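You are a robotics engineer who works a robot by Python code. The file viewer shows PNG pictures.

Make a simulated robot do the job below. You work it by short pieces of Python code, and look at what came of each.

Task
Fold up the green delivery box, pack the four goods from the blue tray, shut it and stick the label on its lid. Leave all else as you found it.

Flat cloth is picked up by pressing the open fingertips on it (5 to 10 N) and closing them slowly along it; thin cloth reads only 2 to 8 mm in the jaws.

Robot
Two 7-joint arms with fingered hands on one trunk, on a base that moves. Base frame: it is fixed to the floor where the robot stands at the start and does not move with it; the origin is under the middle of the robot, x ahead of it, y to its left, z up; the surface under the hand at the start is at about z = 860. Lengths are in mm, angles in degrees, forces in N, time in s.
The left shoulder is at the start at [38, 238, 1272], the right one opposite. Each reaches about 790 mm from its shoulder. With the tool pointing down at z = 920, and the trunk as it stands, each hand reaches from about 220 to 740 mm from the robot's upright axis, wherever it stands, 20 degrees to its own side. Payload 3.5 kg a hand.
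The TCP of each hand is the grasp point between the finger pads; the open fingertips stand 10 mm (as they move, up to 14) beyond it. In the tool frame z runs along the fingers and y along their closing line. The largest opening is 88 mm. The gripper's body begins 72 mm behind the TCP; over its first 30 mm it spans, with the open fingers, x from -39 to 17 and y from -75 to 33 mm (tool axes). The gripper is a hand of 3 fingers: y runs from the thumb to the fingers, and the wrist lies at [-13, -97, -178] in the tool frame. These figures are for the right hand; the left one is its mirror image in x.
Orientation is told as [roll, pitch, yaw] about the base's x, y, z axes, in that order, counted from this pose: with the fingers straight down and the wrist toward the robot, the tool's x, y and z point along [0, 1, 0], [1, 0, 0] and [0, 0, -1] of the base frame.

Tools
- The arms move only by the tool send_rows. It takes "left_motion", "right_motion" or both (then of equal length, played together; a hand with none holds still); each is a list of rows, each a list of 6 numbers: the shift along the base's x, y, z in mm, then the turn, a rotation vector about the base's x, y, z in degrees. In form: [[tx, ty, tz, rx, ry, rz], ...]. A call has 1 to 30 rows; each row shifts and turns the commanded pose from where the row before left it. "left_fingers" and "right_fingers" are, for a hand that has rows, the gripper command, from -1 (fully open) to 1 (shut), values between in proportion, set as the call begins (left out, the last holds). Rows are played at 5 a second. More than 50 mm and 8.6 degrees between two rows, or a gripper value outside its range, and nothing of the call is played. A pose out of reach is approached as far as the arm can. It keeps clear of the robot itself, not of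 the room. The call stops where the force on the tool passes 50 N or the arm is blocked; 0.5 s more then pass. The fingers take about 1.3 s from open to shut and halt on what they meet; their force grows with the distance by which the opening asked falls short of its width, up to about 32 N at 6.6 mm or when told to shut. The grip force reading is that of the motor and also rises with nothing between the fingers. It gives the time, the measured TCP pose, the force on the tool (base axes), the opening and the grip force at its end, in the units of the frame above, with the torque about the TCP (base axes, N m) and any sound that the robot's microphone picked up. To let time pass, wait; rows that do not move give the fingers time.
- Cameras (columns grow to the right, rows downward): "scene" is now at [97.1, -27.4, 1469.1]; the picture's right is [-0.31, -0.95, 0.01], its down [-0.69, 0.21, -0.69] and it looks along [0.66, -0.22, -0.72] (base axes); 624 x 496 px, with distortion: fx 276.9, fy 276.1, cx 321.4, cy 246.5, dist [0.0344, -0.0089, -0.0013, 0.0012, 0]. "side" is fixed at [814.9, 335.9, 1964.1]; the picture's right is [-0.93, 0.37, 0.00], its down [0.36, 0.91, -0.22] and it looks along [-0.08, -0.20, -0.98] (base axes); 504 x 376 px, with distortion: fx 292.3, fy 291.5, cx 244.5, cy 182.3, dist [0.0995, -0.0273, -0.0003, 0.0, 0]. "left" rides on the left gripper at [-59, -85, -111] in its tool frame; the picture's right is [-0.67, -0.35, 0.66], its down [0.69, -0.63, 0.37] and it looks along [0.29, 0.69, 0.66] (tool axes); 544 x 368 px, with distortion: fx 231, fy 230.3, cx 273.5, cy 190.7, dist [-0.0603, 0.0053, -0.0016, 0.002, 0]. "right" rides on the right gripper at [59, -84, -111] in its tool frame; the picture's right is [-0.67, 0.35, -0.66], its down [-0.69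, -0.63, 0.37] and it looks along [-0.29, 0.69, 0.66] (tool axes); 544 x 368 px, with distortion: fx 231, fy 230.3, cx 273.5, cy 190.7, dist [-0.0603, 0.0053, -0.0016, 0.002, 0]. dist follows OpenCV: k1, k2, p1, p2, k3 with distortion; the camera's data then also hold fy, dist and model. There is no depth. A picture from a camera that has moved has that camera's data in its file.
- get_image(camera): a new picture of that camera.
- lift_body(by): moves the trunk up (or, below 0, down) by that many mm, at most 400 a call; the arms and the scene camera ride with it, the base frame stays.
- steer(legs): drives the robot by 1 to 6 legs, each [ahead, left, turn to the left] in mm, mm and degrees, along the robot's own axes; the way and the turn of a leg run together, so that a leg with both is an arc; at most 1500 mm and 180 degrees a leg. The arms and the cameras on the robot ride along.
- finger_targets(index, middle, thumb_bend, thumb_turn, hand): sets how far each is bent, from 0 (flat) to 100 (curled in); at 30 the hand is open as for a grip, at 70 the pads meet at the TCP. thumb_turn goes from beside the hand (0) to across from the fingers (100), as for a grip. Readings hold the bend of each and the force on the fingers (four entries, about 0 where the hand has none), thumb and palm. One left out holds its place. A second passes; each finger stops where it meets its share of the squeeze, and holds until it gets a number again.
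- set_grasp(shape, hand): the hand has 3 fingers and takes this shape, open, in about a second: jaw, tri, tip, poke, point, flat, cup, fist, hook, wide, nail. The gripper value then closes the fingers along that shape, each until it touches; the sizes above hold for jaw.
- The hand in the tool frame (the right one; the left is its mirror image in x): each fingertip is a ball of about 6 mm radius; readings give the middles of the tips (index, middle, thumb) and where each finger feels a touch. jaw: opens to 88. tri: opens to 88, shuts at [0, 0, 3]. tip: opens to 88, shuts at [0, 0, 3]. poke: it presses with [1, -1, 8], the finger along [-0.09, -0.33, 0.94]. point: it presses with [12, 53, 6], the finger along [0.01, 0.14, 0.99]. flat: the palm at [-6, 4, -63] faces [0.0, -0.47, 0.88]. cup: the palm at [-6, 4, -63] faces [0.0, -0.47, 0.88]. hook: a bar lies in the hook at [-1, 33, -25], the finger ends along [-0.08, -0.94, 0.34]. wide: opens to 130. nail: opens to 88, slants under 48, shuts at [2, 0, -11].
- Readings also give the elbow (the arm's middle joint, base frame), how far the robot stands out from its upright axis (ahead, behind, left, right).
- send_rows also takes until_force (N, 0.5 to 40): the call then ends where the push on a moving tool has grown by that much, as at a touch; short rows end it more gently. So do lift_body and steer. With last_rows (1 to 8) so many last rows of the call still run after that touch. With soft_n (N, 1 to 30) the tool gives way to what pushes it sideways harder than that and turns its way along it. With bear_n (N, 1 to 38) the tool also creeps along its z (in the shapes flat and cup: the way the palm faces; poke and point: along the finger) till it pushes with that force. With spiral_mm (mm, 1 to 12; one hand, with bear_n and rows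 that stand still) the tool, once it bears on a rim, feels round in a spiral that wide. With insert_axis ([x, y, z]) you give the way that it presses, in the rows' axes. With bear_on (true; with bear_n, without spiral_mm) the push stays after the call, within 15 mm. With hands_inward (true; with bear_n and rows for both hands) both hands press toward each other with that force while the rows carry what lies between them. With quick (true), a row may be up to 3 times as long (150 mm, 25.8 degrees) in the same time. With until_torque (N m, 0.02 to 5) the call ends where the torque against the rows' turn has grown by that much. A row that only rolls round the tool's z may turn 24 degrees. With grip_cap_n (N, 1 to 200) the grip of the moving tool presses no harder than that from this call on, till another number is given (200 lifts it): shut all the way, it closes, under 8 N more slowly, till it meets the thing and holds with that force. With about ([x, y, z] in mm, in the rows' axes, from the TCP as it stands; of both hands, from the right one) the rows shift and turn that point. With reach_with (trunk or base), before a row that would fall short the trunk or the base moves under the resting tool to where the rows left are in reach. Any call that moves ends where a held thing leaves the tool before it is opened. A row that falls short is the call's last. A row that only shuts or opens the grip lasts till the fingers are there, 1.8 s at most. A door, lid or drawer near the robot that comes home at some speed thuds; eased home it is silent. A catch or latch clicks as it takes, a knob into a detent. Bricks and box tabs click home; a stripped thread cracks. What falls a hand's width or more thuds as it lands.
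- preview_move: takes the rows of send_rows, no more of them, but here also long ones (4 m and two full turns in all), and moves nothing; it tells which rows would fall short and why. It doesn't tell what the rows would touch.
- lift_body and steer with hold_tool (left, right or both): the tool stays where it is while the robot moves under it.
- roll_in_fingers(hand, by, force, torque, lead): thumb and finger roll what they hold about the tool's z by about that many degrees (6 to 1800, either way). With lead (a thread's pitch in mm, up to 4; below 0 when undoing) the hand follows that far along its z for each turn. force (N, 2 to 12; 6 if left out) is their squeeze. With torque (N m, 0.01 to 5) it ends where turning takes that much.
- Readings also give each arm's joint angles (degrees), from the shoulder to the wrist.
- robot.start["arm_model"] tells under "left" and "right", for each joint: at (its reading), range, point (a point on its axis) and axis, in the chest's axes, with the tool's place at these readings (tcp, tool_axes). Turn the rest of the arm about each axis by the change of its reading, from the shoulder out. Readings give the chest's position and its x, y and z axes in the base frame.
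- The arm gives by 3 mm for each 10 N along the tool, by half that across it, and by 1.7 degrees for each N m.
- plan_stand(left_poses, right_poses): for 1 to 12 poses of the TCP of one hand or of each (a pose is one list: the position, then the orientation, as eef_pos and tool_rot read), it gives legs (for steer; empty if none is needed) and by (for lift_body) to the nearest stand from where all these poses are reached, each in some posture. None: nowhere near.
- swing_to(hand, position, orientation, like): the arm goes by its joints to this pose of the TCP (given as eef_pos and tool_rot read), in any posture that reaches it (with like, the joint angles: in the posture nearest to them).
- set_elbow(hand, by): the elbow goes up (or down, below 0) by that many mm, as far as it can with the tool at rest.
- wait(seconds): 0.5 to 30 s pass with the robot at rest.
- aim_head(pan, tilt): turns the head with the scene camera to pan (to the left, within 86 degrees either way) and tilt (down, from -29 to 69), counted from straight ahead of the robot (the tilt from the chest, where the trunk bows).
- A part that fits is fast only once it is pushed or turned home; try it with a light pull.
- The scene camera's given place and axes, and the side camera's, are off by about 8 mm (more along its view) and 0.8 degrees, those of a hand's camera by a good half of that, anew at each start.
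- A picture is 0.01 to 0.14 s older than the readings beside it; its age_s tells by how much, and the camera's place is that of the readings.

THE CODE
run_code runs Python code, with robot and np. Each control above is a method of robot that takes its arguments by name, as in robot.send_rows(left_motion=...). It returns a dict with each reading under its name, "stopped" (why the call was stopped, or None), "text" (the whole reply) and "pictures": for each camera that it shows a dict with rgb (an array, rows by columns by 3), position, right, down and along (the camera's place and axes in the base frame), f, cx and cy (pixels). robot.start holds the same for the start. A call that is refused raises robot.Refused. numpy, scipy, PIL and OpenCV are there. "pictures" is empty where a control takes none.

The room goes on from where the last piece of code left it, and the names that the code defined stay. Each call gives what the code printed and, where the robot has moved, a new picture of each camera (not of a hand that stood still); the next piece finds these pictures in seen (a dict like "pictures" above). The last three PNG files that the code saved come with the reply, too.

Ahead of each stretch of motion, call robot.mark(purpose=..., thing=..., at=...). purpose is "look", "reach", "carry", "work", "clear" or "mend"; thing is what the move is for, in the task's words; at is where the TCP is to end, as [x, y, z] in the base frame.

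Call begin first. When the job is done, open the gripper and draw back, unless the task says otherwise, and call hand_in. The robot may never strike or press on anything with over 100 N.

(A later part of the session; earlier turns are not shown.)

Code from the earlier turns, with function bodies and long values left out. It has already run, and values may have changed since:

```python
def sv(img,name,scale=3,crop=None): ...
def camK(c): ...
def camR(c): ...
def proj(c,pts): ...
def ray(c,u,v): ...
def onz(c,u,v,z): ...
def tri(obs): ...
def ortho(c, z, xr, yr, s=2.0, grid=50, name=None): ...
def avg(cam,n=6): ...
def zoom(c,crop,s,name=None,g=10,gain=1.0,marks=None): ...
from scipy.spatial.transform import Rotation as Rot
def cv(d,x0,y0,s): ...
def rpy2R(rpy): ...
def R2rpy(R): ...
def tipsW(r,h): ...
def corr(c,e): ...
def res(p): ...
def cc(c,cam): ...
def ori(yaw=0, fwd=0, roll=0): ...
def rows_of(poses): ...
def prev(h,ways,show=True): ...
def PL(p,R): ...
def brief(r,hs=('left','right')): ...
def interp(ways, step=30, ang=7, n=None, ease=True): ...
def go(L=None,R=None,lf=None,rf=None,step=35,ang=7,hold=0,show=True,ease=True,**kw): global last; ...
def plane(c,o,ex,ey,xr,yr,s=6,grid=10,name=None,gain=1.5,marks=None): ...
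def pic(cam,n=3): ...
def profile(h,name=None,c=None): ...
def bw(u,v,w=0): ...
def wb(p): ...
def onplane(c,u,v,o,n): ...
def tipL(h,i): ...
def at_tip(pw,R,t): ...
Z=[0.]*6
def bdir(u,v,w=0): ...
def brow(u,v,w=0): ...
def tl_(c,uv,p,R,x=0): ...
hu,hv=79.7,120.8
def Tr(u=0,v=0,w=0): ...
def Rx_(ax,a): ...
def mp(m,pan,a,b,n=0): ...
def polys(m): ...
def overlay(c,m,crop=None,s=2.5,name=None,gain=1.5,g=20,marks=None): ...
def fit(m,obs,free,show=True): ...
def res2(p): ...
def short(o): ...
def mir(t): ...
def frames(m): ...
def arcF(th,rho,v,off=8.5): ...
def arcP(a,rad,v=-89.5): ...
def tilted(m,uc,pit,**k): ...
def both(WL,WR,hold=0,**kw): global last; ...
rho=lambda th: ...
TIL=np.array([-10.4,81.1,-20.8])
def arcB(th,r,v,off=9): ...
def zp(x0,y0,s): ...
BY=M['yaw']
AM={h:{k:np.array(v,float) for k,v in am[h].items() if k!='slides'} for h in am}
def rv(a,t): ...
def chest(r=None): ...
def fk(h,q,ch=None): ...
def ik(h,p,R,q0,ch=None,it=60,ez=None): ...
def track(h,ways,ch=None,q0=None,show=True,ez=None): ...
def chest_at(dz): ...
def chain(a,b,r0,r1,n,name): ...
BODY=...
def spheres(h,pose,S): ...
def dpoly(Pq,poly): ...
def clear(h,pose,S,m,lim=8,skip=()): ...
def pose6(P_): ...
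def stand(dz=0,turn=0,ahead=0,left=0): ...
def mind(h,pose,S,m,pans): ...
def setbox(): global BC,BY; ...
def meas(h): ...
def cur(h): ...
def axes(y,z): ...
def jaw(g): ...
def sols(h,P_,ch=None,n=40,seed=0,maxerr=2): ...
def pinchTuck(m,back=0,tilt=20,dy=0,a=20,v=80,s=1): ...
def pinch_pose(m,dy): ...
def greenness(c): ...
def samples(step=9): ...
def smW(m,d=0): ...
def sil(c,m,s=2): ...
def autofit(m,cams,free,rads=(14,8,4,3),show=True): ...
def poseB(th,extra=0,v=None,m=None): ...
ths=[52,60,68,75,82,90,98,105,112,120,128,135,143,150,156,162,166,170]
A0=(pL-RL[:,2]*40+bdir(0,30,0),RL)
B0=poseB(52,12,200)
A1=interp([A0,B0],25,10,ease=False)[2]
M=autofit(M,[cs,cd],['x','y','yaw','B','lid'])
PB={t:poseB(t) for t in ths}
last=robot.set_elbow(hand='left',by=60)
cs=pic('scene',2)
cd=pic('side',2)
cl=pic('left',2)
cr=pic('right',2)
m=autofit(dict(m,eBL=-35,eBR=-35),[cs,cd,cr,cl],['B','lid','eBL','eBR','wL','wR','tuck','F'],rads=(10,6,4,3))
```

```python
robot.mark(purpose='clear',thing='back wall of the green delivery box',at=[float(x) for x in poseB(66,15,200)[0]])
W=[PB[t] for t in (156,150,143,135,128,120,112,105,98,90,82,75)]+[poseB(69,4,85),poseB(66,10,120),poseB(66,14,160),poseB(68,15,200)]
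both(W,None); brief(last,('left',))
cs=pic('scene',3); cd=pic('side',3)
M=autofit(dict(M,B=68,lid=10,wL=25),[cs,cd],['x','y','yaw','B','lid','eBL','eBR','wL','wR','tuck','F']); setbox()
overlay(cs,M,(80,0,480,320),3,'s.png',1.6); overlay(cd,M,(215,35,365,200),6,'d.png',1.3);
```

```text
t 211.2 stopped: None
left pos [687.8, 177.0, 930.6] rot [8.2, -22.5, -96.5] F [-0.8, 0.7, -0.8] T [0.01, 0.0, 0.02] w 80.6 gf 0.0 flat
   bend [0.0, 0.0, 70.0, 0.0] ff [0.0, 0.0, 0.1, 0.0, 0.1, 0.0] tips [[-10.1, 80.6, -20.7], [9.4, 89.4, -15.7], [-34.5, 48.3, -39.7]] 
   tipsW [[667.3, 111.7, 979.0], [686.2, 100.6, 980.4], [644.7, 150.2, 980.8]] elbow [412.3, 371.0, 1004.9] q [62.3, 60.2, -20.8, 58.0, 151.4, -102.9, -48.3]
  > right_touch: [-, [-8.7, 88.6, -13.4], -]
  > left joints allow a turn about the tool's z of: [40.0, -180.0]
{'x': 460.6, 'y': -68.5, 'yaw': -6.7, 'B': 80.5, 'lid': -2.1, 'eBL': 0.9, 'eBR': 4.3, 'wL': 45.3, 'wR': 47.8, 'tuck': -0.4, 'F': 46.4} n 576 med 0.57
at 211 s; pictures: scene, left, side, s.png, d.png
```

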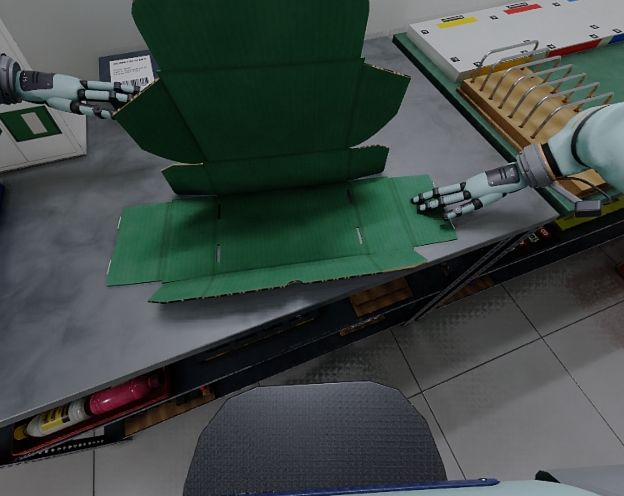

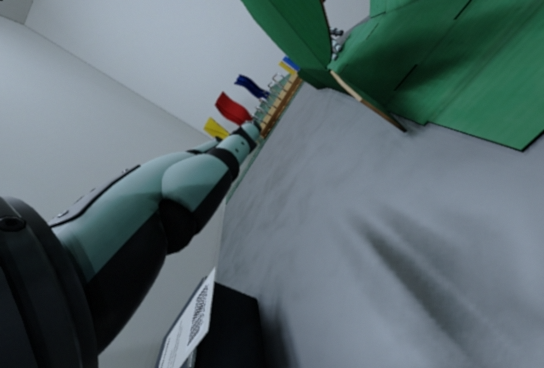

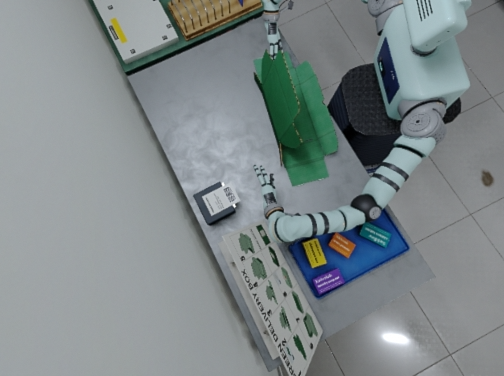

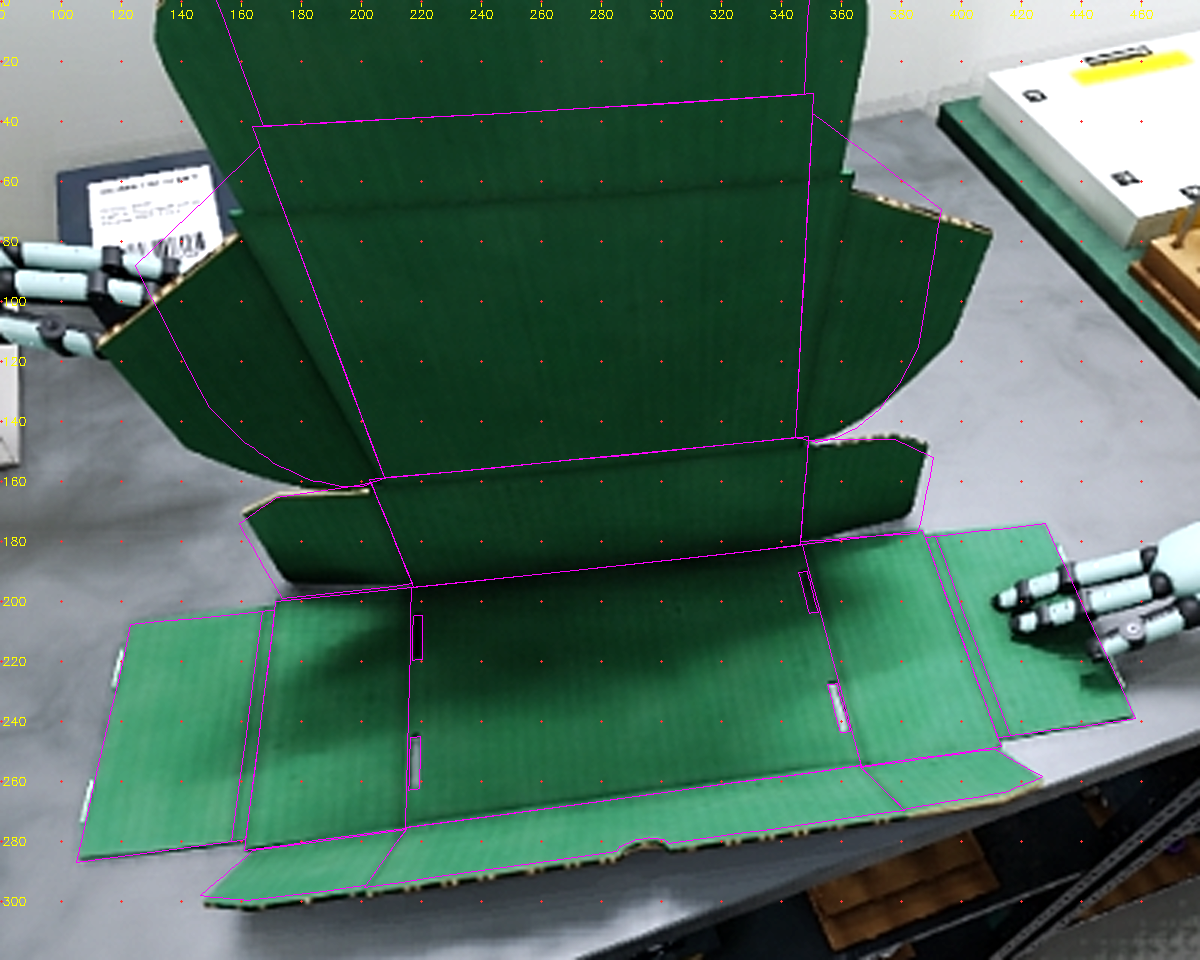

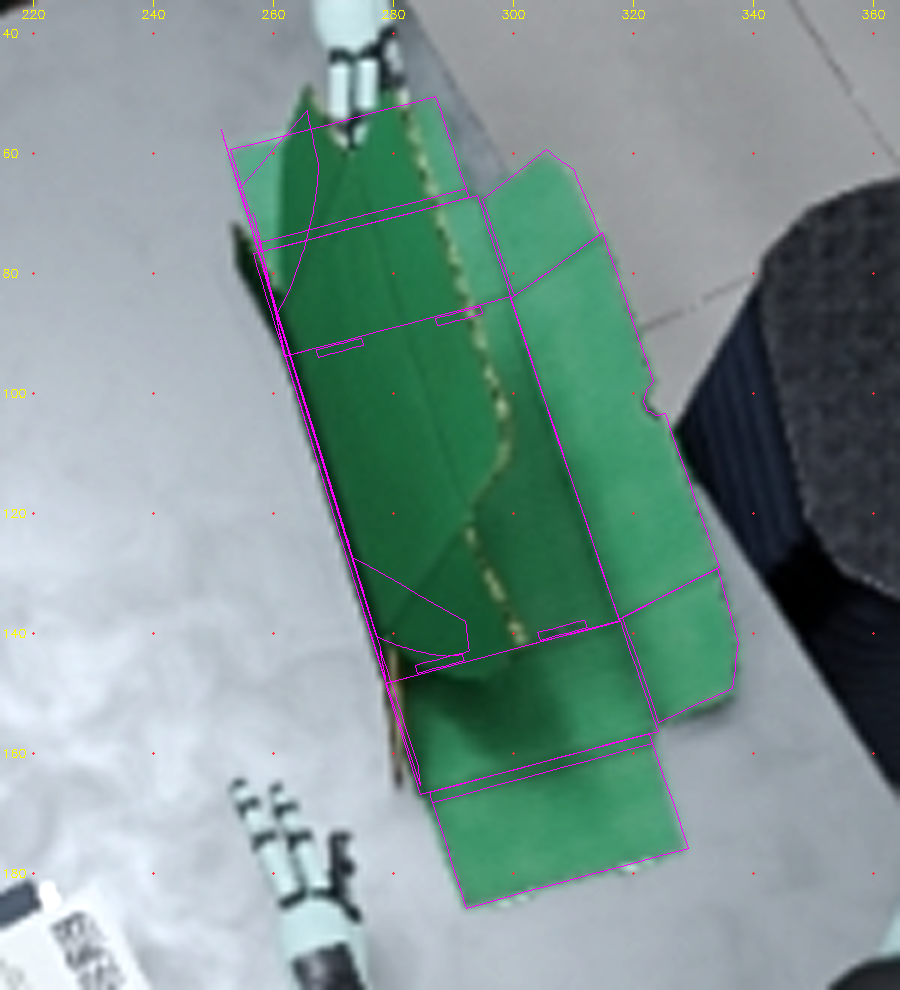

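```python
cl=pic('left',2); cr=pic('right',2)
a=zp(80,0,3); b=zp(215,35,6)
obs=[(cs,('lid',152.5,112),a(230,211)),(cs,('lid',152.5,-112),a(853,172)),(cs,('wR',122.5,-66),a(991,233)),(cs,('wL',122.5,66),a(98,343)),(cs,('B',75.3,119.6),a(368,490)),(cs,('B',75.3,-119.6),a(806,443)),(cs,('eBL',56.5,74.5),a(243,513)),(cs,('eBL',3,74.5),a(287,582)),(cs,('eBR',3,-74.5),a(910,512)),(cs,('eBR',56.5,-74.5),a(928,444)),
(cd,('wL',122.5,66),b(521,641)),(cd,('lid',152.5,112),b(470,520)),(cd,('wR',122.5,-66),b(308,88)),(cd,('eBL',56.5,74.5),b(399,786))]
M=fit(dict(M,B=85,lid=20,wL=22,wR=0),obs,['B','lid','wL','wR','eBL','eBR'])
M=autofit(M,[cs,cd],['x','y','yaw','B','lid','eBL','eBR','wL','wR','tuck','F'],rads=(4,3)); setbox()
overlay(cs,M,(80,0,480,320),3,'s.png',1.6); overlay(cd,M,(215,35,365,200),6,'d.png',1.3); overlay(cl,M,None,2.3,'l.png',1.5,40);
```

```text
{'B': 86.4, 'lid': 12.7, 'wL': 20.0, 'wR': 1.8, 'eBL': -10.2, 'eBR': -10.1} res [ 0.5  0.6 -1.6 -0.3 -0.3  0.2 -0.6  0.3  0.2 -0.5  1.9  0.5  0.2 -0.2  0.1 -0.2 -0.5  0.8 -0.7  0.1 -0.1  0.1 -0.8  0.3 -0.4 -0.6  0.9 -2.9]
{'x': 461.2, 'y': -68.7, 'yaw': -6.7, 'B': 81.3, 'lid': 21.3, 'eBL': -6.0, 'eBR': -6.2, 'wL': 20.3, 'wR': 2.6, 'tuck': -1.9, 'F': 46.0} n 501 med 0.59
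at 211 s; pictures: s.png, d.png, l.png
```

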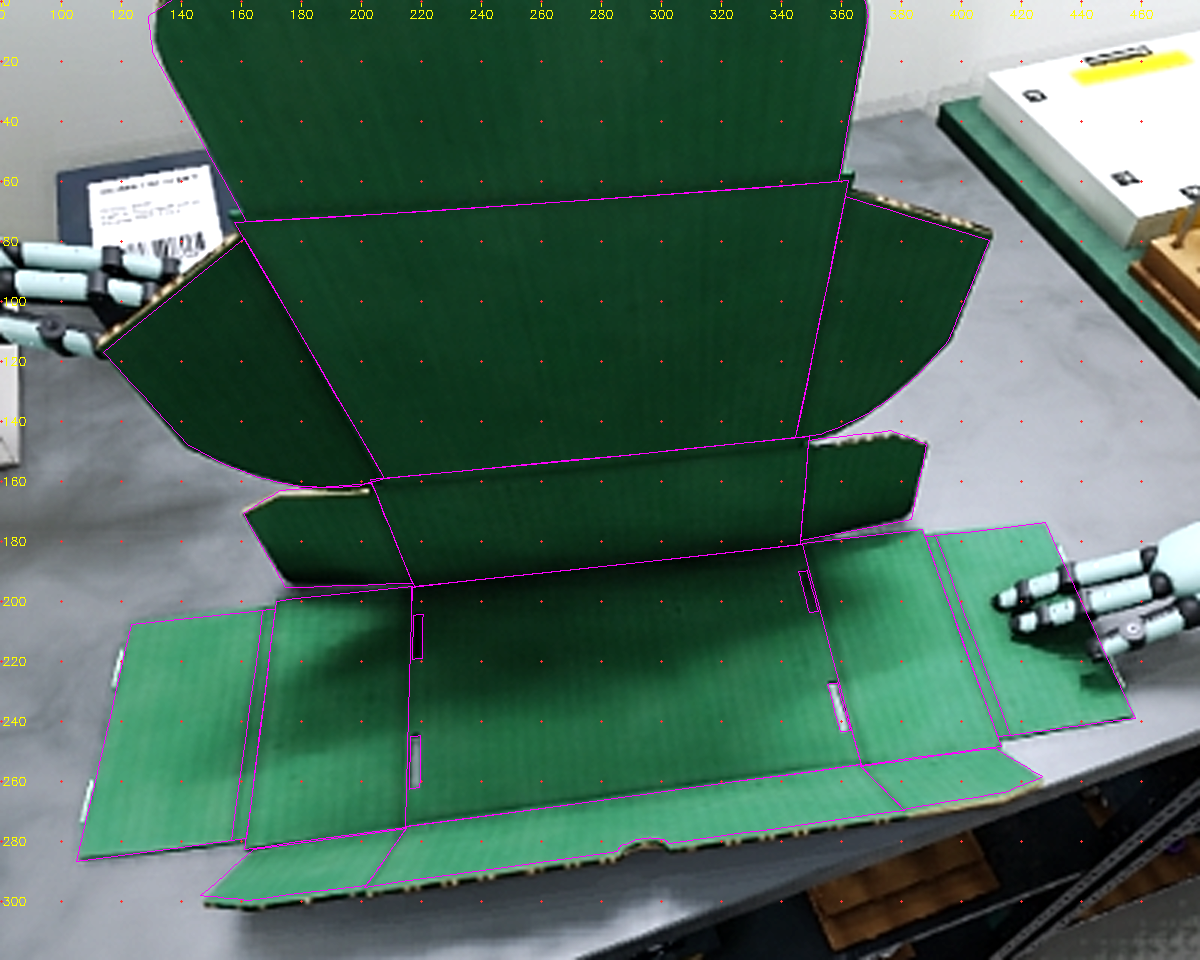

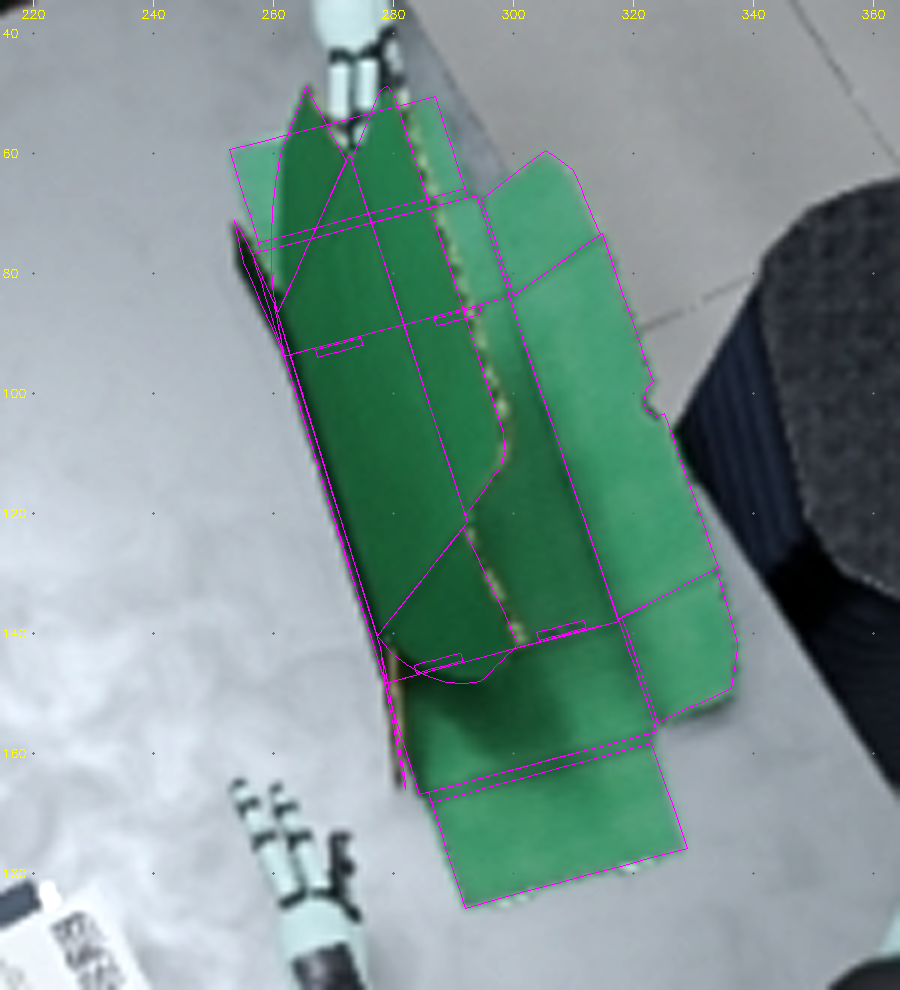

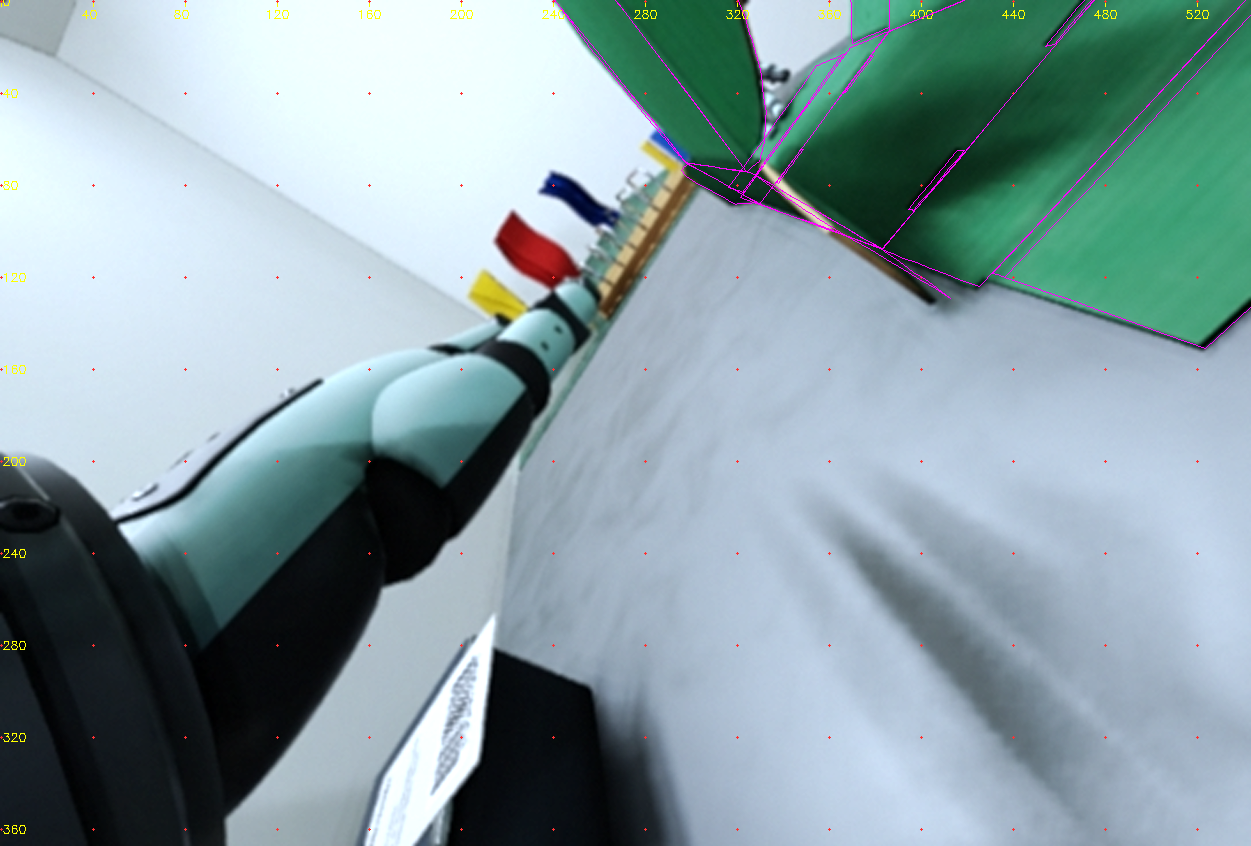

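```python
M.update(B=82,lid=19,eBL=-8,eBR=-8,wL=21,wR=1,tuck=0,F=46.5)
def wallF(th,r,v): t=np.radians(th); return bw(-hu-r*np.cos(t)-1.35*np.sin(t),v,2.7+r*np.sin(t)-1.35*np.cos(t))
def pinchF(th,pitch=None,r=52,v=22,roll=-15,up=0):
    pitch=np.interp(th,[62,90,143],[14,0,-36]) if pitch is None else pitch
    R=ori(BY,0,0); R=rv(bdir(0,1,0),np.radians(-pitch))@ori(BY,0,roll)
    return (wallF(th,r,v)-R[:,2]*(2+up),R)
for dz in(120,):
  for roll in(0,-20):
    print(dz,roll); W=[at_tip(bw(-30,215,150),ori(-60,5),TIL),pinchF(64,roll=roll,up=55),pinchF(64,roll=roll),pinchF(90,roll=roll),pinchF(120,roll=roll),pinchF(143,roll=roll)]
    track('left',W,chest_at(dz),ez=1120)
    print(clear('left',W[1],BODY+jaw(50),M,15),clear('left',W[2],BODY+jaw(50),M,15))
    for t in(64,90,120,143): print(t,clear('left',pinchF(t,roll=roll),BODY+jaw(6),dict(M,F=t),15))
track('right',[cur('right')],chest_at(120));
```

```text
120 0
[426 222 982] q [  33   63  -21   58  160 -103  -36] err 157 30.4 elb [ 305  427 1089] wr [ 588  441 1042]
[348 -33 964] q [  33   36   -3   58  137 -112   12] err 276 76.2 elb [311 335 997] wr [596 322 959]
[360 -35 910] q [ 51  31 -23  58 110 -99  35] err 231 62.5 elb [ 372  268 1034] wr [ 635  153 1022]
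[383 -37 916] q [ 52  31 -23  58 109 -99  40] err 215 52.1 elb [ 375  266 1037] wr [ 637  149 1030]
[410 -41 910] q [  82   14  -73   58  116 -120  106] err 94 26.9 elb [ 408  111 1130] wr [ 519 -149 1079]
[426 -42 896] q [  71   38  -69  101  105 -105  115] err 0 0.0 elb [ 417  251 1120] wr [ 454  -33 1097]
{} {}
64 {'middle-F': -3, 'index-F': -2, 'thumb-F': -2}
90 {'middle-F': -2, 'thumb-F': -2, 'index-F': -2}
120 {'thumb-F': -2, 'middle-F': -1, 'index-F': -1}
143 {'thumb-F': -3, 'middle-F': -1, 'index-F': -1}
120 -20
[426 222 982] q [  33   63  -21   58  160 -103  -36] err 157 30.4 elb [ 305  427 1089] wr [ 588  441 1042]
[351 -14 961] q [ 49  17 -14  58 102 -96  31] err 224 56.5 elb [ 354  210 1002] wr [612  83 997]
[360 -34 910] q [ 45  17 -14  58 101 -96  29] err 191 57.0 elb [341 218 989] wr [601  96 967]
[383 -37 916] q [ 51  17 -20  58  95 -96  47] err 179 43.8 elb [ 359  203 1008] wr [604  53 998]
[410 -40 910] q [  74   22  -62   58  116 -104   89] err 111 31.8 elb [ 413  165 1106] wr [ 575  -69 1066]
[426 -42 896] q [ 66  48 -68 109  95 -81 114] err 0 0.0 elb [ 402  309 1120] wr [ 452   29 1085]
{} {}
64 {'index-F': -2, 'middle-F': -3, 'thumb-F': -2}
90 {'middle-F': -2, 'thumb-F': -2, 'index-F': -2}
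120 {'thumb-F': -2, 'middle-F': -1, 'index-F': -2}
143 {'thumb-F': -3, 'middle-F': 0, 'index-F': -2}
[ 407 -377  837] q [ 33  57 -31  89 117 -81 -42] err 0 0.0 elb [  98 -505 1041] wr [ 382 -472 1015]
at 211 s; pictures: none, as the robot has not moved
```

```python
def ik(h,p,R,q0,ch=None,it=80,ez=None):
    q=np.array(q0,float); lo,hi=AM[h]['range'].T
    for _ in range(it):
        pp,RR,pts,axs=fk(h,q,ch); e=np.r_[p-pp,200*Rot.from_matrix(R@RR.T).as_rotvec()]; en=np.linalg.norm(e); e=e*min(1,40/(en+1e-9))
        J=np.vstack([np.cross(axs,pp-pts).T,200*axs.T])
        if ez is not None:
            Je=np.cross(axs,pts[3]-pts)[:,2].copy(); Je[3:]=0; J=np.vstack([J,0.05*Je]); e=np.r_[e,0.05*np.clip(ez-pts[3,2],-20,20)]
        w=np.ones(7)
        for k in range(3):
            Jw=J*w; dq=np.degrees(w*(Jw.T@np.linalg.solve(Jw@Jw.T+25*np.eye(len(e)),e))); dq*=min(1,8/(np.abs(dq).max()+1e-9))
            bad=((q>=hi-2.01)&(dq>0))|((q<=lo+2.01)&(dq<0))
            if not (bad&(w>0)).any(): break
            w[bad]=0
        q=np.clip(q+dq,lo+2,hi-2)
        if en<0.3 and (ez is None or np.abs(dq).max()<.1): break
    pp,RR,pts,axs=fk(h,q,ch)
    return q,np.linalg.norm(p-pp),np.degrees(Rot.from_matrix(R@RR.T).magnitude()),pts
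for roll in(0,-20):
    print(roll); W=[at_tip(bw(-30,215,150),ori(-60,5),TIL),pinchF(64,roll=roll,up=55),pinchF(64,roll=roll),pinchF(90,roll=roll),pinchF(120,roll=roll),pinchF(143,roll=roll)]
    track('left',W,chest_at(120),ez=1120)
```

```text
0
[426 222 982] q [-11  72  16 131 107 -67   0] err 0 0.0 elb [ 158  505 1120] wr [ 381  325 1150]
[348 -33 964] q [  -9  -21  -48  139  -19 -106   48] err 0 0.0 elb [ 32 110 927] wr [ 216   -5 1115]
[360 -35 910] q [-17 -21 -43 133 -23 -87  42] err 0 0.0 elb [  2 117 934] wr [ 228   -6 1062]
[383 -37 916] q [   4  -21  -31  129    3 -120   56] err 0 0.0 elb [ 92 102 919] wr [ 289  -14 1094]
[410 -41 910] q [  24  -21  -13  115   46 -161   86] err 0 0.0 elb [181  79 934] wr [ 383  -25 1110]
[426 -42 896] q [  32  -21   -2  100   53 -162   87] err 18 4.9 elb [213  71 948] wr [ 446  -29 1083]
-20
[426 222 982] q [-11  72  16 131 107 -67   0] err 0 0.0 elb [ 158  505 1120] wr [ 381  325 1150]
[351 -14 961] q [-16 -21 -35 142  -1 -90  41] err 28 3.1 elb [ 10 118 931] wr [ 240   44 1086]
[360 -34 910] q [-23 -21 -32 139   2 -76  31] err 0 0.0 elb [-19 124 941] wr [ 239   53 1047]
[383 -37 916] q [  -3  -21  -22  135   18 -109   52] err 0 0.0 elb [ 67 112 918] wr [ 296   47 1079]
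[410 -40 910] q [  19  -21   -5  122   49 -146   81] err 0 0.0 elb [160  91 925] wr [ 385   36 1096]
[426 -42 896] q [  29  -21    6  108   67 -162   97] err 7 2.0 elb [201  80 939] wr [ 447   29 1079]
at 211 s; pictures: none, as the robot has not moved
```

```python
robot.mark(purpose='reach',thing='front wall of the green delivery box',at=[float(x) for x in pinchF(64)[0]])
last=robot.steer(legs=[[-28,0,6.5]],hold_tool='right'); print(last['stopped'],last['robot x, y, heading'],last['right_ft_force'])
last=robot.lift_body(by=120,hold_tool='right'); brief(last); print(last['chest position'])
pL,RL=cur('left')
midL=(bw(-70,170,150),ori(-50,8,-8))
W=[midL,pinchF(64,roll=-10,up=55),pinchF(64,roll=-10),pinchF(90,roll=-10),pinchF(120,roll=-10),pinchF(143,roll=-10)]
print(short(prev('left',W,False)))
path=interp([(pL,RL)]+W,30,8,ease=False); track('left',path[::3]);
print([clear('left',P_,BODY+jaw(50),M,25) for P_ in interp([(pL,RL)]+W[:3],30,8,ease=False)])
```

```text
None [-12.3, 0.9, -6.5] [-0.9, -1.3, 19.8]
t 215.7 stopped: None
left pos [634.6, 255.4, 1048.3] rot [8.3, -22.4, -89.9] F [-0.3, 0.5, -1.3] T [0.02, 0.0, 0.0] w 80.6 gf 0.1 flat
   bend [0.0, 0.0, 70.0, 0.0] ff [0.0, 0.0, 0.0, 0.1, 0.0, 0.1] tips [[-10.1, 80.6, -20.7], [9.4, 89.4, -15.7], [-34.5, 48.3, -39.7]] 
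   tipsW [[621.7, 188.1, 1096.6], [641.8, 179.2, 1098.0], [594.8, 223.7, 1098.4]] elbow [342.7, 347.9, 1153.5] q [67.9, 43.3, -5.8, 29.5, 134.2, -119.3, -51.2]
right pos [406.9, -377.0, 842.9] rot [-1.0, -3.3, 69.3] F [0.5, -0.5, 18.9] T [1.51, -0.75, -0.01] w 0.0 gf 0.1 flat
   bend [0.0, 0.0, 70.0, 0.0] ff [0.1, 19.3, 0.0, 0.0, 0.0, 0.0] tips [[9.8, 81.6, -20.9], [-9.0, 89.1, -15.5], [33.9, 48.0, -40.7]] 
   tipsW [[425.8, -298.3, 868.3], [446.2, -297.7, 863.7], [390.7, -322.1, 885.7]] elbow [94.3, -490.4, 1059.4] q [26.7, 58.8, -25.9, 82.2, 122.8, -79.1, -49.6]
  > right_touch: [-, [-8.8, 89.4, -13.9], -]
[-15.8, 4.5, 1200.9]
every row is in reach
[ 635  255 1048] q [  68   43   -6   28  134 -119  -52] err 0 0.0 elb [ 342  347 1155] wr [ 621  413 1176]
[ 563  208 1036] q [ 43  48  -5  80 125 -97 -23] err 0 0.0 elb [ 271  407 1067] wr [ 533  355 1173]
[ 491  161 1023] q [ 32  51  -9 107 109 -85   3] err 0 0.0 elb [ 230  434 1047] wr [ 449  294 1171]
[ 419  113 1011] q [ 30  53 -17 127  92 -85  37] err 0 0.0 elb [ 219  442 1046] wr [ 369  230 1169]
[381  43 987] q [  32   39  -33  140   61 -103   80] err 0 0.0 elb [231 381 997] wr [ 287  138 1140]
[351 -25 957] q [  29   16  -51  135   36 -130  108] err 0 0.0 elb [205 268 937] wr [ 223   34 1103]
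[379 -37 915] q [  32   16  -47  123   44 -123  106] err 0 0.0 elb [219 263 945] wr [ 279   19 1083]
[410 -40 910] q [  39    7  -31  104   73 -138  106] err 0 0.0 elb [247 215 964] wr [ 385    6 1106]
[{}, {}, {}, {}, {}, {'index-wL': 25}, {'index-wL': 18, 'middle-wL': 17}, {'middle-wL': 16}, {}, {}, {}, {}, {}, {}, {}, {}, {'thumb-F': 20}, {'thumb-F': 16}]
at 216 s; pictures: scene, left, side
```

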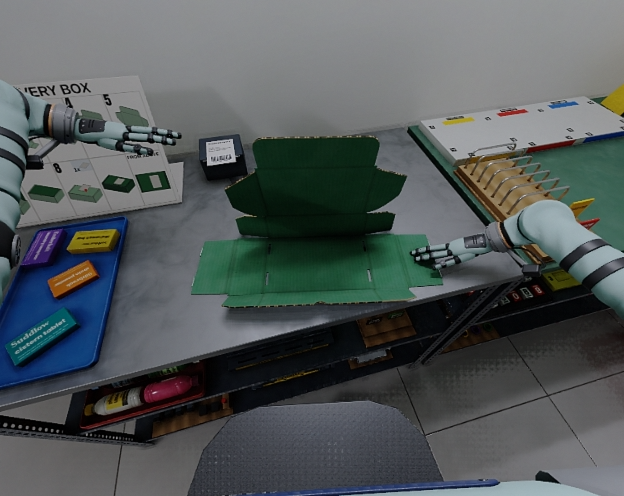

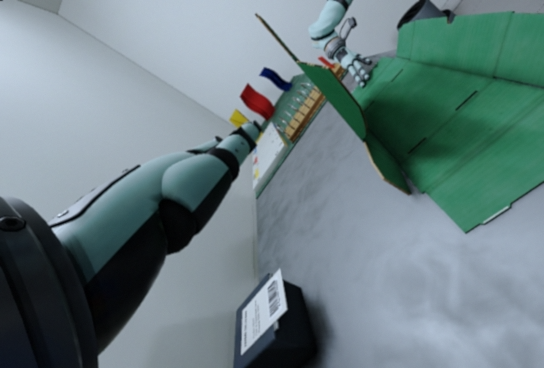

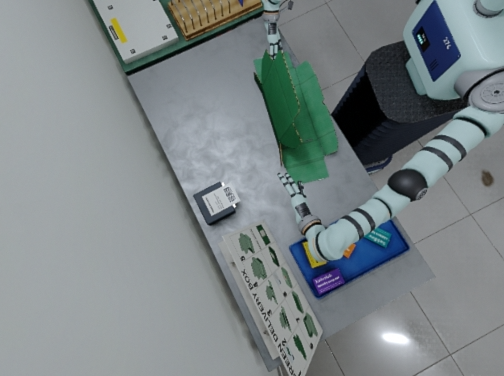

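```python
midL=(bw(-60,195,150),ori(-55,8,-8))
last=robot.set_grasp(shape='jaw',hand='left')
go(L=[midL,pinchF(64,roll=-10,up=58)],step=42,ang=8,show=False)
cs=pic('scene',2); cd=pic('side',2); cl=pic('left',2)
M=autofit(M,[cs,cd],['x','y','yaw','B','lid','F'],rads=(4,3)); setbox()
go(L=[pinchF(64,roll=-10)],step=18,hold=1)
cl=pic('left',2); overlay(cl,M,None,2.3,'l.png',1.3,40);
```

```text
{'x': 460.5, 'y': -68.5, 'yaw': -6.8, 'B': 80.3, 'lid': 21.7, 'F': 47.2} n 485 med 0.55
t 221.9 stopped: None
left pos [360.3, -35.5, 911.7] rot [-10.2, -13.1, -6.8] F [0.3, -0.9, -0.4] T [0.02, 0.0, 0.0] w 82.7 gf 0.1 jaw
   bend [30.0, 30.0, 34.0, 97.0] ff [0.0, 0.0, 0.1, 0.0, 0.1, 0.0] tips [[-5.3, 49.3, 2.0], [8.9, 49.9, 3.5], [0.3, -49.5, 1.0]] 
   tipsW [[407.6, -46.7, 921.9], [410.7, -33.3, 918.1], [312.7, -29.7, 899.5]] elbow [205.8, 284.8, 944.6] q [29.7, 20.0, -57.0, 128.2, 27.2, -116.1, 108.3]
  > right_touch: [-, [-8.9, 89.0, -14.7], -]
  > left joints allow a turn about the tool's z of: [100.0, -30.0]
at 222 s; pictures: scene, right, left, side, l.png
```

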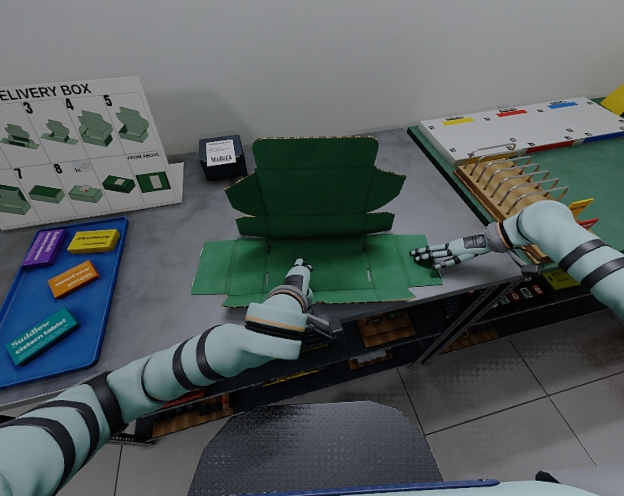

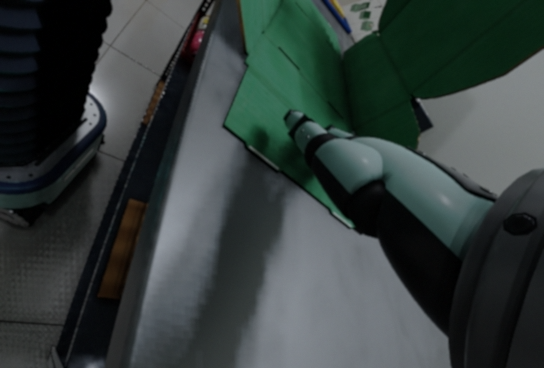

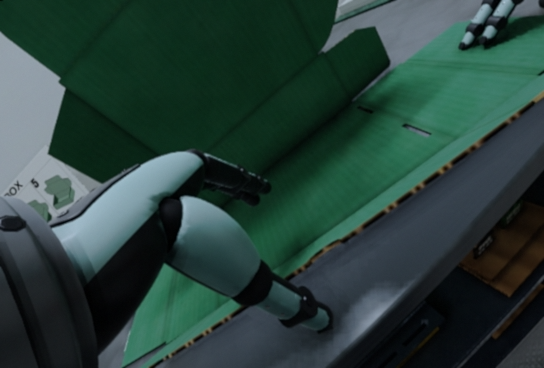

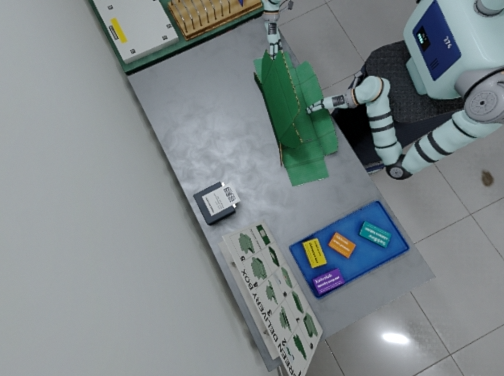

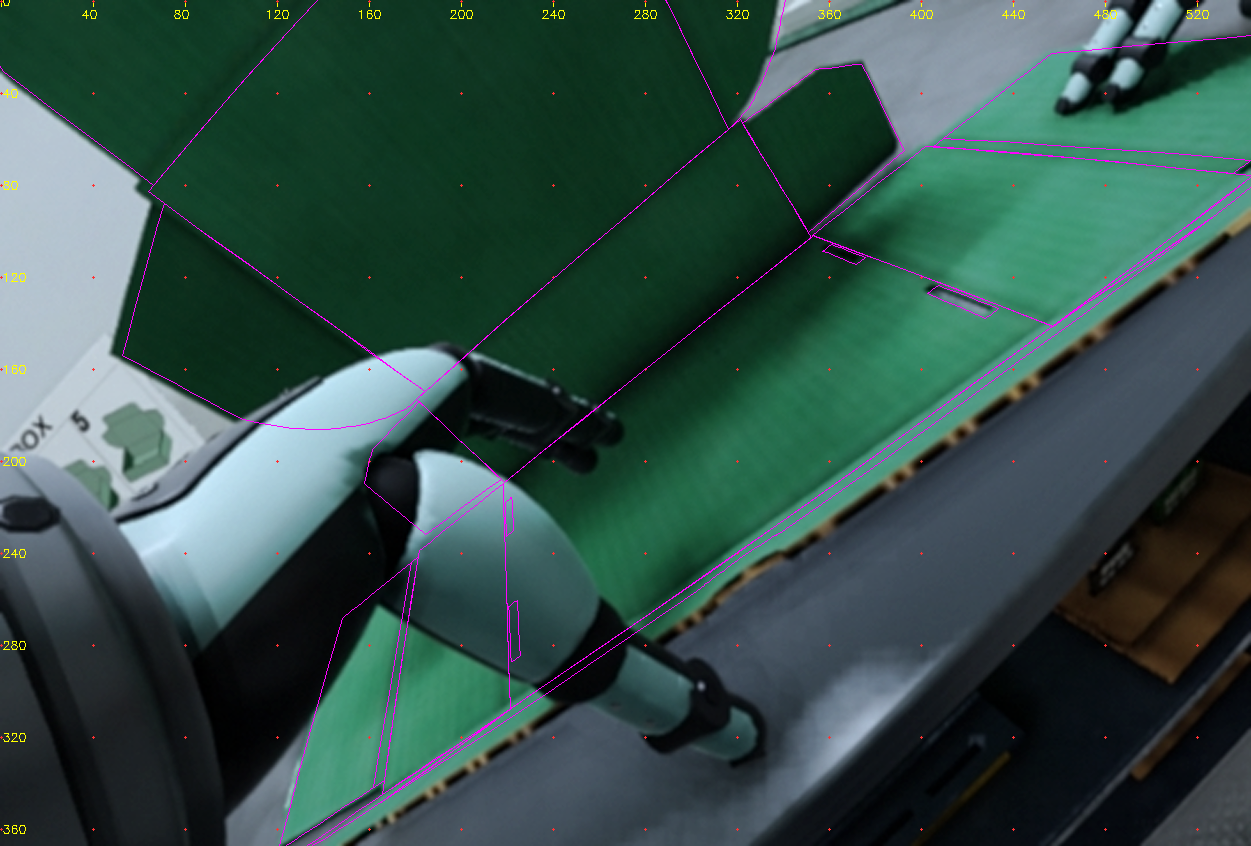

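```python
robot.mark(purpose='work',thing='front wall of the green delivery box',at=[float(x) for x in pinchF(143,roll=-10)[0]])
last=robot.send_rows(left_motion=[Z]*2,left_fingers=1); brief(last)
print(np.round([wb(t) for t in tipsW(last,'left')],1))
cs=pic('scene',2); cd=pic('side',2); cl=pic('left',2)
M=autofit(dict(M,F=58),[cs,cd,cl],['x','y','yaw','B','lid','F','pit'],rads=(8,4,3)); setbox()
overlay(cl,M,None,2.3,'l.png',1.3,40);
```

```text
t 226.3 stopped: None
left pos [360.7, -35.4, 912.4] rot [-10.0, -13.6, -6.6] F [2.9, 0.7, 2.7] T [0.06, -0.29, 0.01] w 0.2 gf 32.1 jaw
   bend [73.0, 73.0, 60.0, 100.0] ff [17.7, 14.7, 0.0, 0.0, 28.1, 0.0] tips [[-4.5, -4.4, 1.1], [8.5, -2.0, 2.2], [-0.9, -14.8, 0.1]] 
   tipsW [[356.0, -39.5, 911.1], [360.5, -27.3, 908.4], [346.3, -34.6, 909.0]] elbow [209.3, 288.1, 941.9] q [29.8, 20.1, -57.1, 128.3, 26.8, -116.2, 108.3]
right pos [407.5, -376.2, 844.2] rot [-1.0, -3.6, 69.2] F [0.3, 0.6, 20.5] T [1.66, -0.79, 0.04] w 80.6 gf 0.0 flat
   bend [1.0, 0.0, 70.0, 0.0] ff [0.0, 20.5, 0.0, 0.0, 0.1, 0.0] tips [[9.5, 80.1, -21.1], [-8.7, 88.7, -17.1], [33.9, 48.0, -40.7]] 
   tipsW [[426.2, -299.2, 870.1], [446.4, -297.4, 867.0], [391.3, -321.5, 887.2]] elbow [93.9, -489.1, 1057.3] q [26.8, 58.5, -25.9, 81.7, 122.8, -79.1, -49.8]
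  > left_mean force: [0.3, -0.16, 0.4]
  > left_touch: [[-4.2, -7.8, 1.5], [12.2, -4.1, 7.0], [-1.5, -13.1, -4.0]]
  > right_mean force: [0.14, 0.45, 20.12]
  > right_touch: [-, [-9.0, 88.3, -14.2], -]
  > left joints allow a turn about the tool's z of: [100.0, -30.0]
[[-107.2   16.4   51.6]
 [-104.1   29.    48.9]
 [-117.4   20.1   49.5]]
{'x': 458.3, 'y': -68.9, 'yaw': -6.5, 'B': 75.9, 'lid': 24.5, 'F': 64.5, 'pit': -2.6} n 680 med 0.37
at 226 s; pictures: scene, left, side, l.png
```

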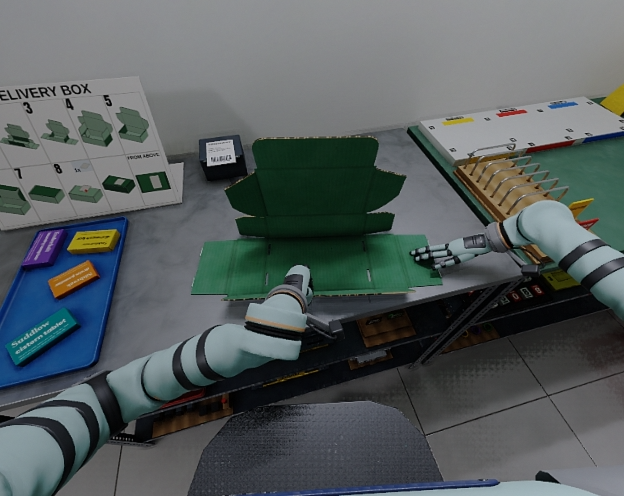

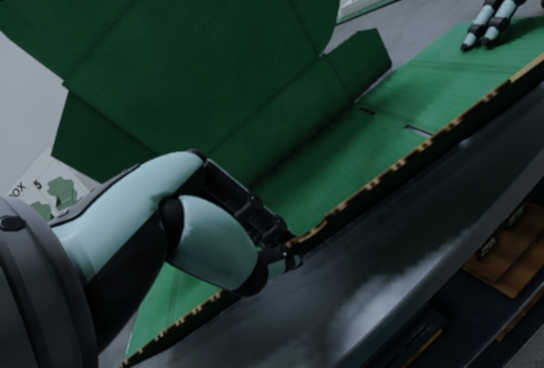

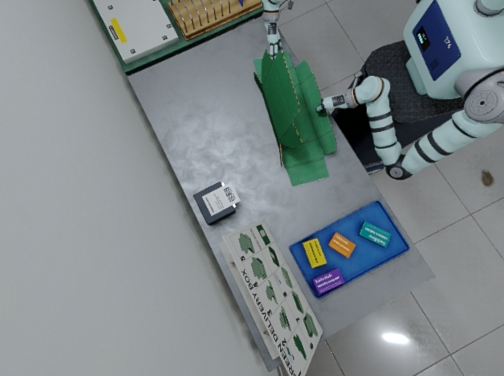

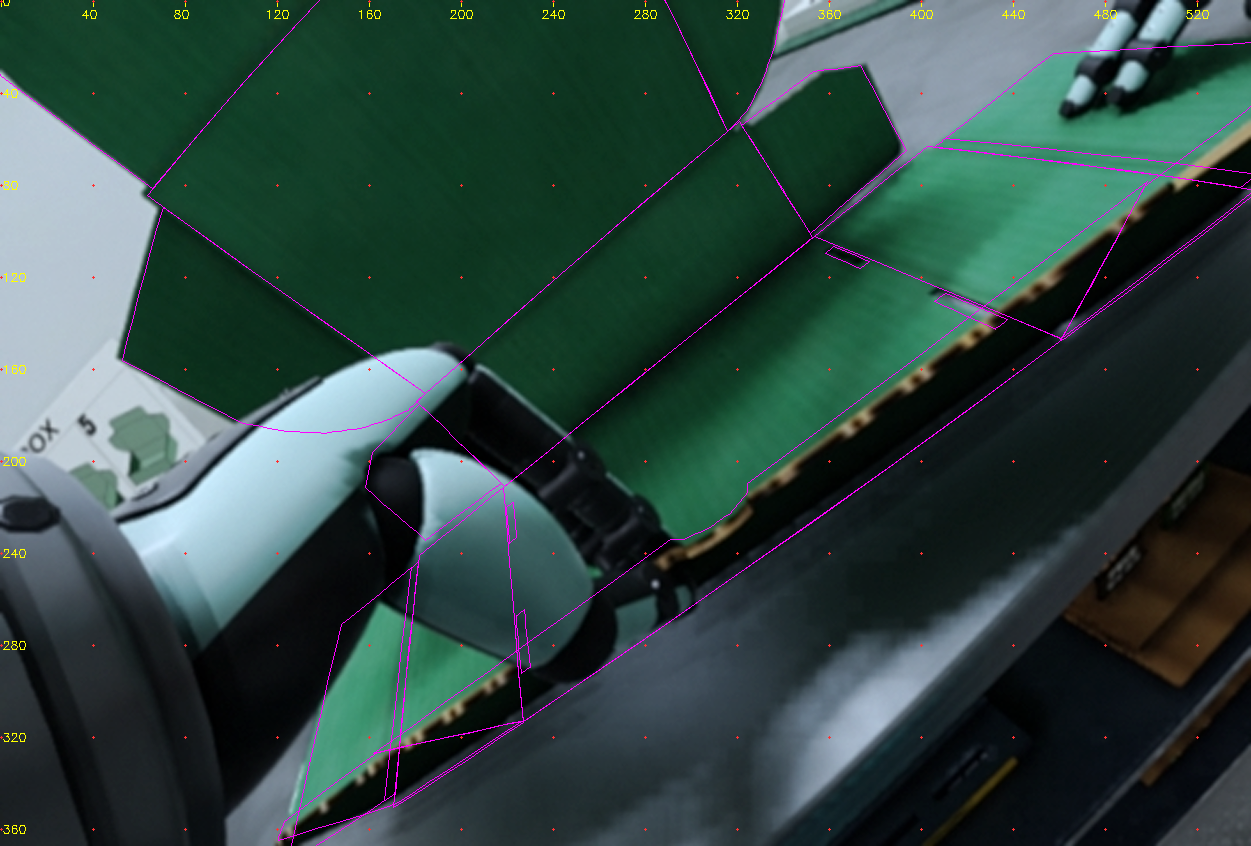

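```python
M.update(pit=0,B=80,lid=21)
M=autofit(dict(M,F=58),[cs,cd],['x','y','yaw','B','lid','F'],rads=(4,3)); setbox()
TPL=np.array([0,-9,1.3]); pm,Rm=meas('left'); q=wb(pm+Rm@TPL); rF=np.hypot(-hu-q[0],q[2]-2); thF=np.degrees(np.arctan2(q[2]-2,-hu-q[0])); vF=q[1]; print(q,rF,thF)
def holdF(th,d=0,lift=0,pitch=None,sh=(0,0,0)):
    pitch=np.interp(th,[57,90,145],[13.6,-3,-40]) if pitch is None else pitch
    R=rv(bdir(0,1,0),np.radians(-pitch))@ori(BY,0,-10); t=np.radians(th)
    return at_tip(bw(-hu-(rF-d)*np.cos(t),vF,2+(rF-d)*np.sin(t)+lift)+np.array(sh),R,TPL)
dd=lambda th:np.interp(th,[70,88,112,135],[0,2.6,2.6,1.2])
for t in(120,135,145): print(t,clear('left',holdF(t,dd(t)),BODY+jaw(6),dict(M,F=t),25,('F',)))
print(short(prev('left',[holdF(t,dd(t)) for t in(70,90,110,130,146)],False)))
for seg in([63,70,76,82,88,94],[100,107,114,121,128,135]):
    both([holdF(t,dd(t)) for t in seg],None); print(seg[-1],last['stopped'],last['left_ft_force'],last['left_finger forces'],last['left_fingertips'],last['right_ft_force'])
cs=pic('scene',2); cd=pic('side',2); cl=pic('left',2); cr=pic('right',2)
m=autofit(dict(M,F=135),[cs,cd,cr],['x','y','yaw','F','eFL','eFR'],rads=(6,4,3))
overlay(cr,m,None,2.3,'r.png',1.5,40);
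```

```text
{'x': 457.0, 'y': -68.6, 'yaw': -6.5, 'B': 78.0, 'lid': 23.8, 'F': 61.6} n 589 med 0.41
[-107.9   21.9   49.5] 55.2814160058685 59.31120114594738
120 {}
135 {'middle-base': 19, 'index-base': 22, 'middle-table': 23}
145 {'index-base': 13, 'thumb-base': 21, 'middle-base': 11, 'wrist-lid': 13, 'wrist-tuck': 12, 'thumb-table': 24, 'index-table': 17, 'middle-table': 14}
every row is in reach
94 None [-2.9, -1.8, 10.8] [18.1, 7.9, 0.0, 0.1, 28.1, 0.0] [[-4.8, -7.2, 0.4], [9.4, -5.3, 0.9], [-0.9, -14.8, 0.1]] [0.9, 0.9, 19.4]
135 None [5.1, -3.1, 11.7] [18.0, 7.7, 0.1, 0.1, 30.0, 0.0] [[-4.3, -5.9, 0.9], [9.4, -5.3, 0.9], [-0.9, -14.8, 0.1]] [0.4, 0.7, 19.9]
{'x': 460.5, 'y': -67.3, 'yaw': -6.9, 'F': 122.1, 'eFL': 0.8, 'eFR': 1.5} n 604 med 0.81
at 230 s; pictures: scene, left, side, r.png
```

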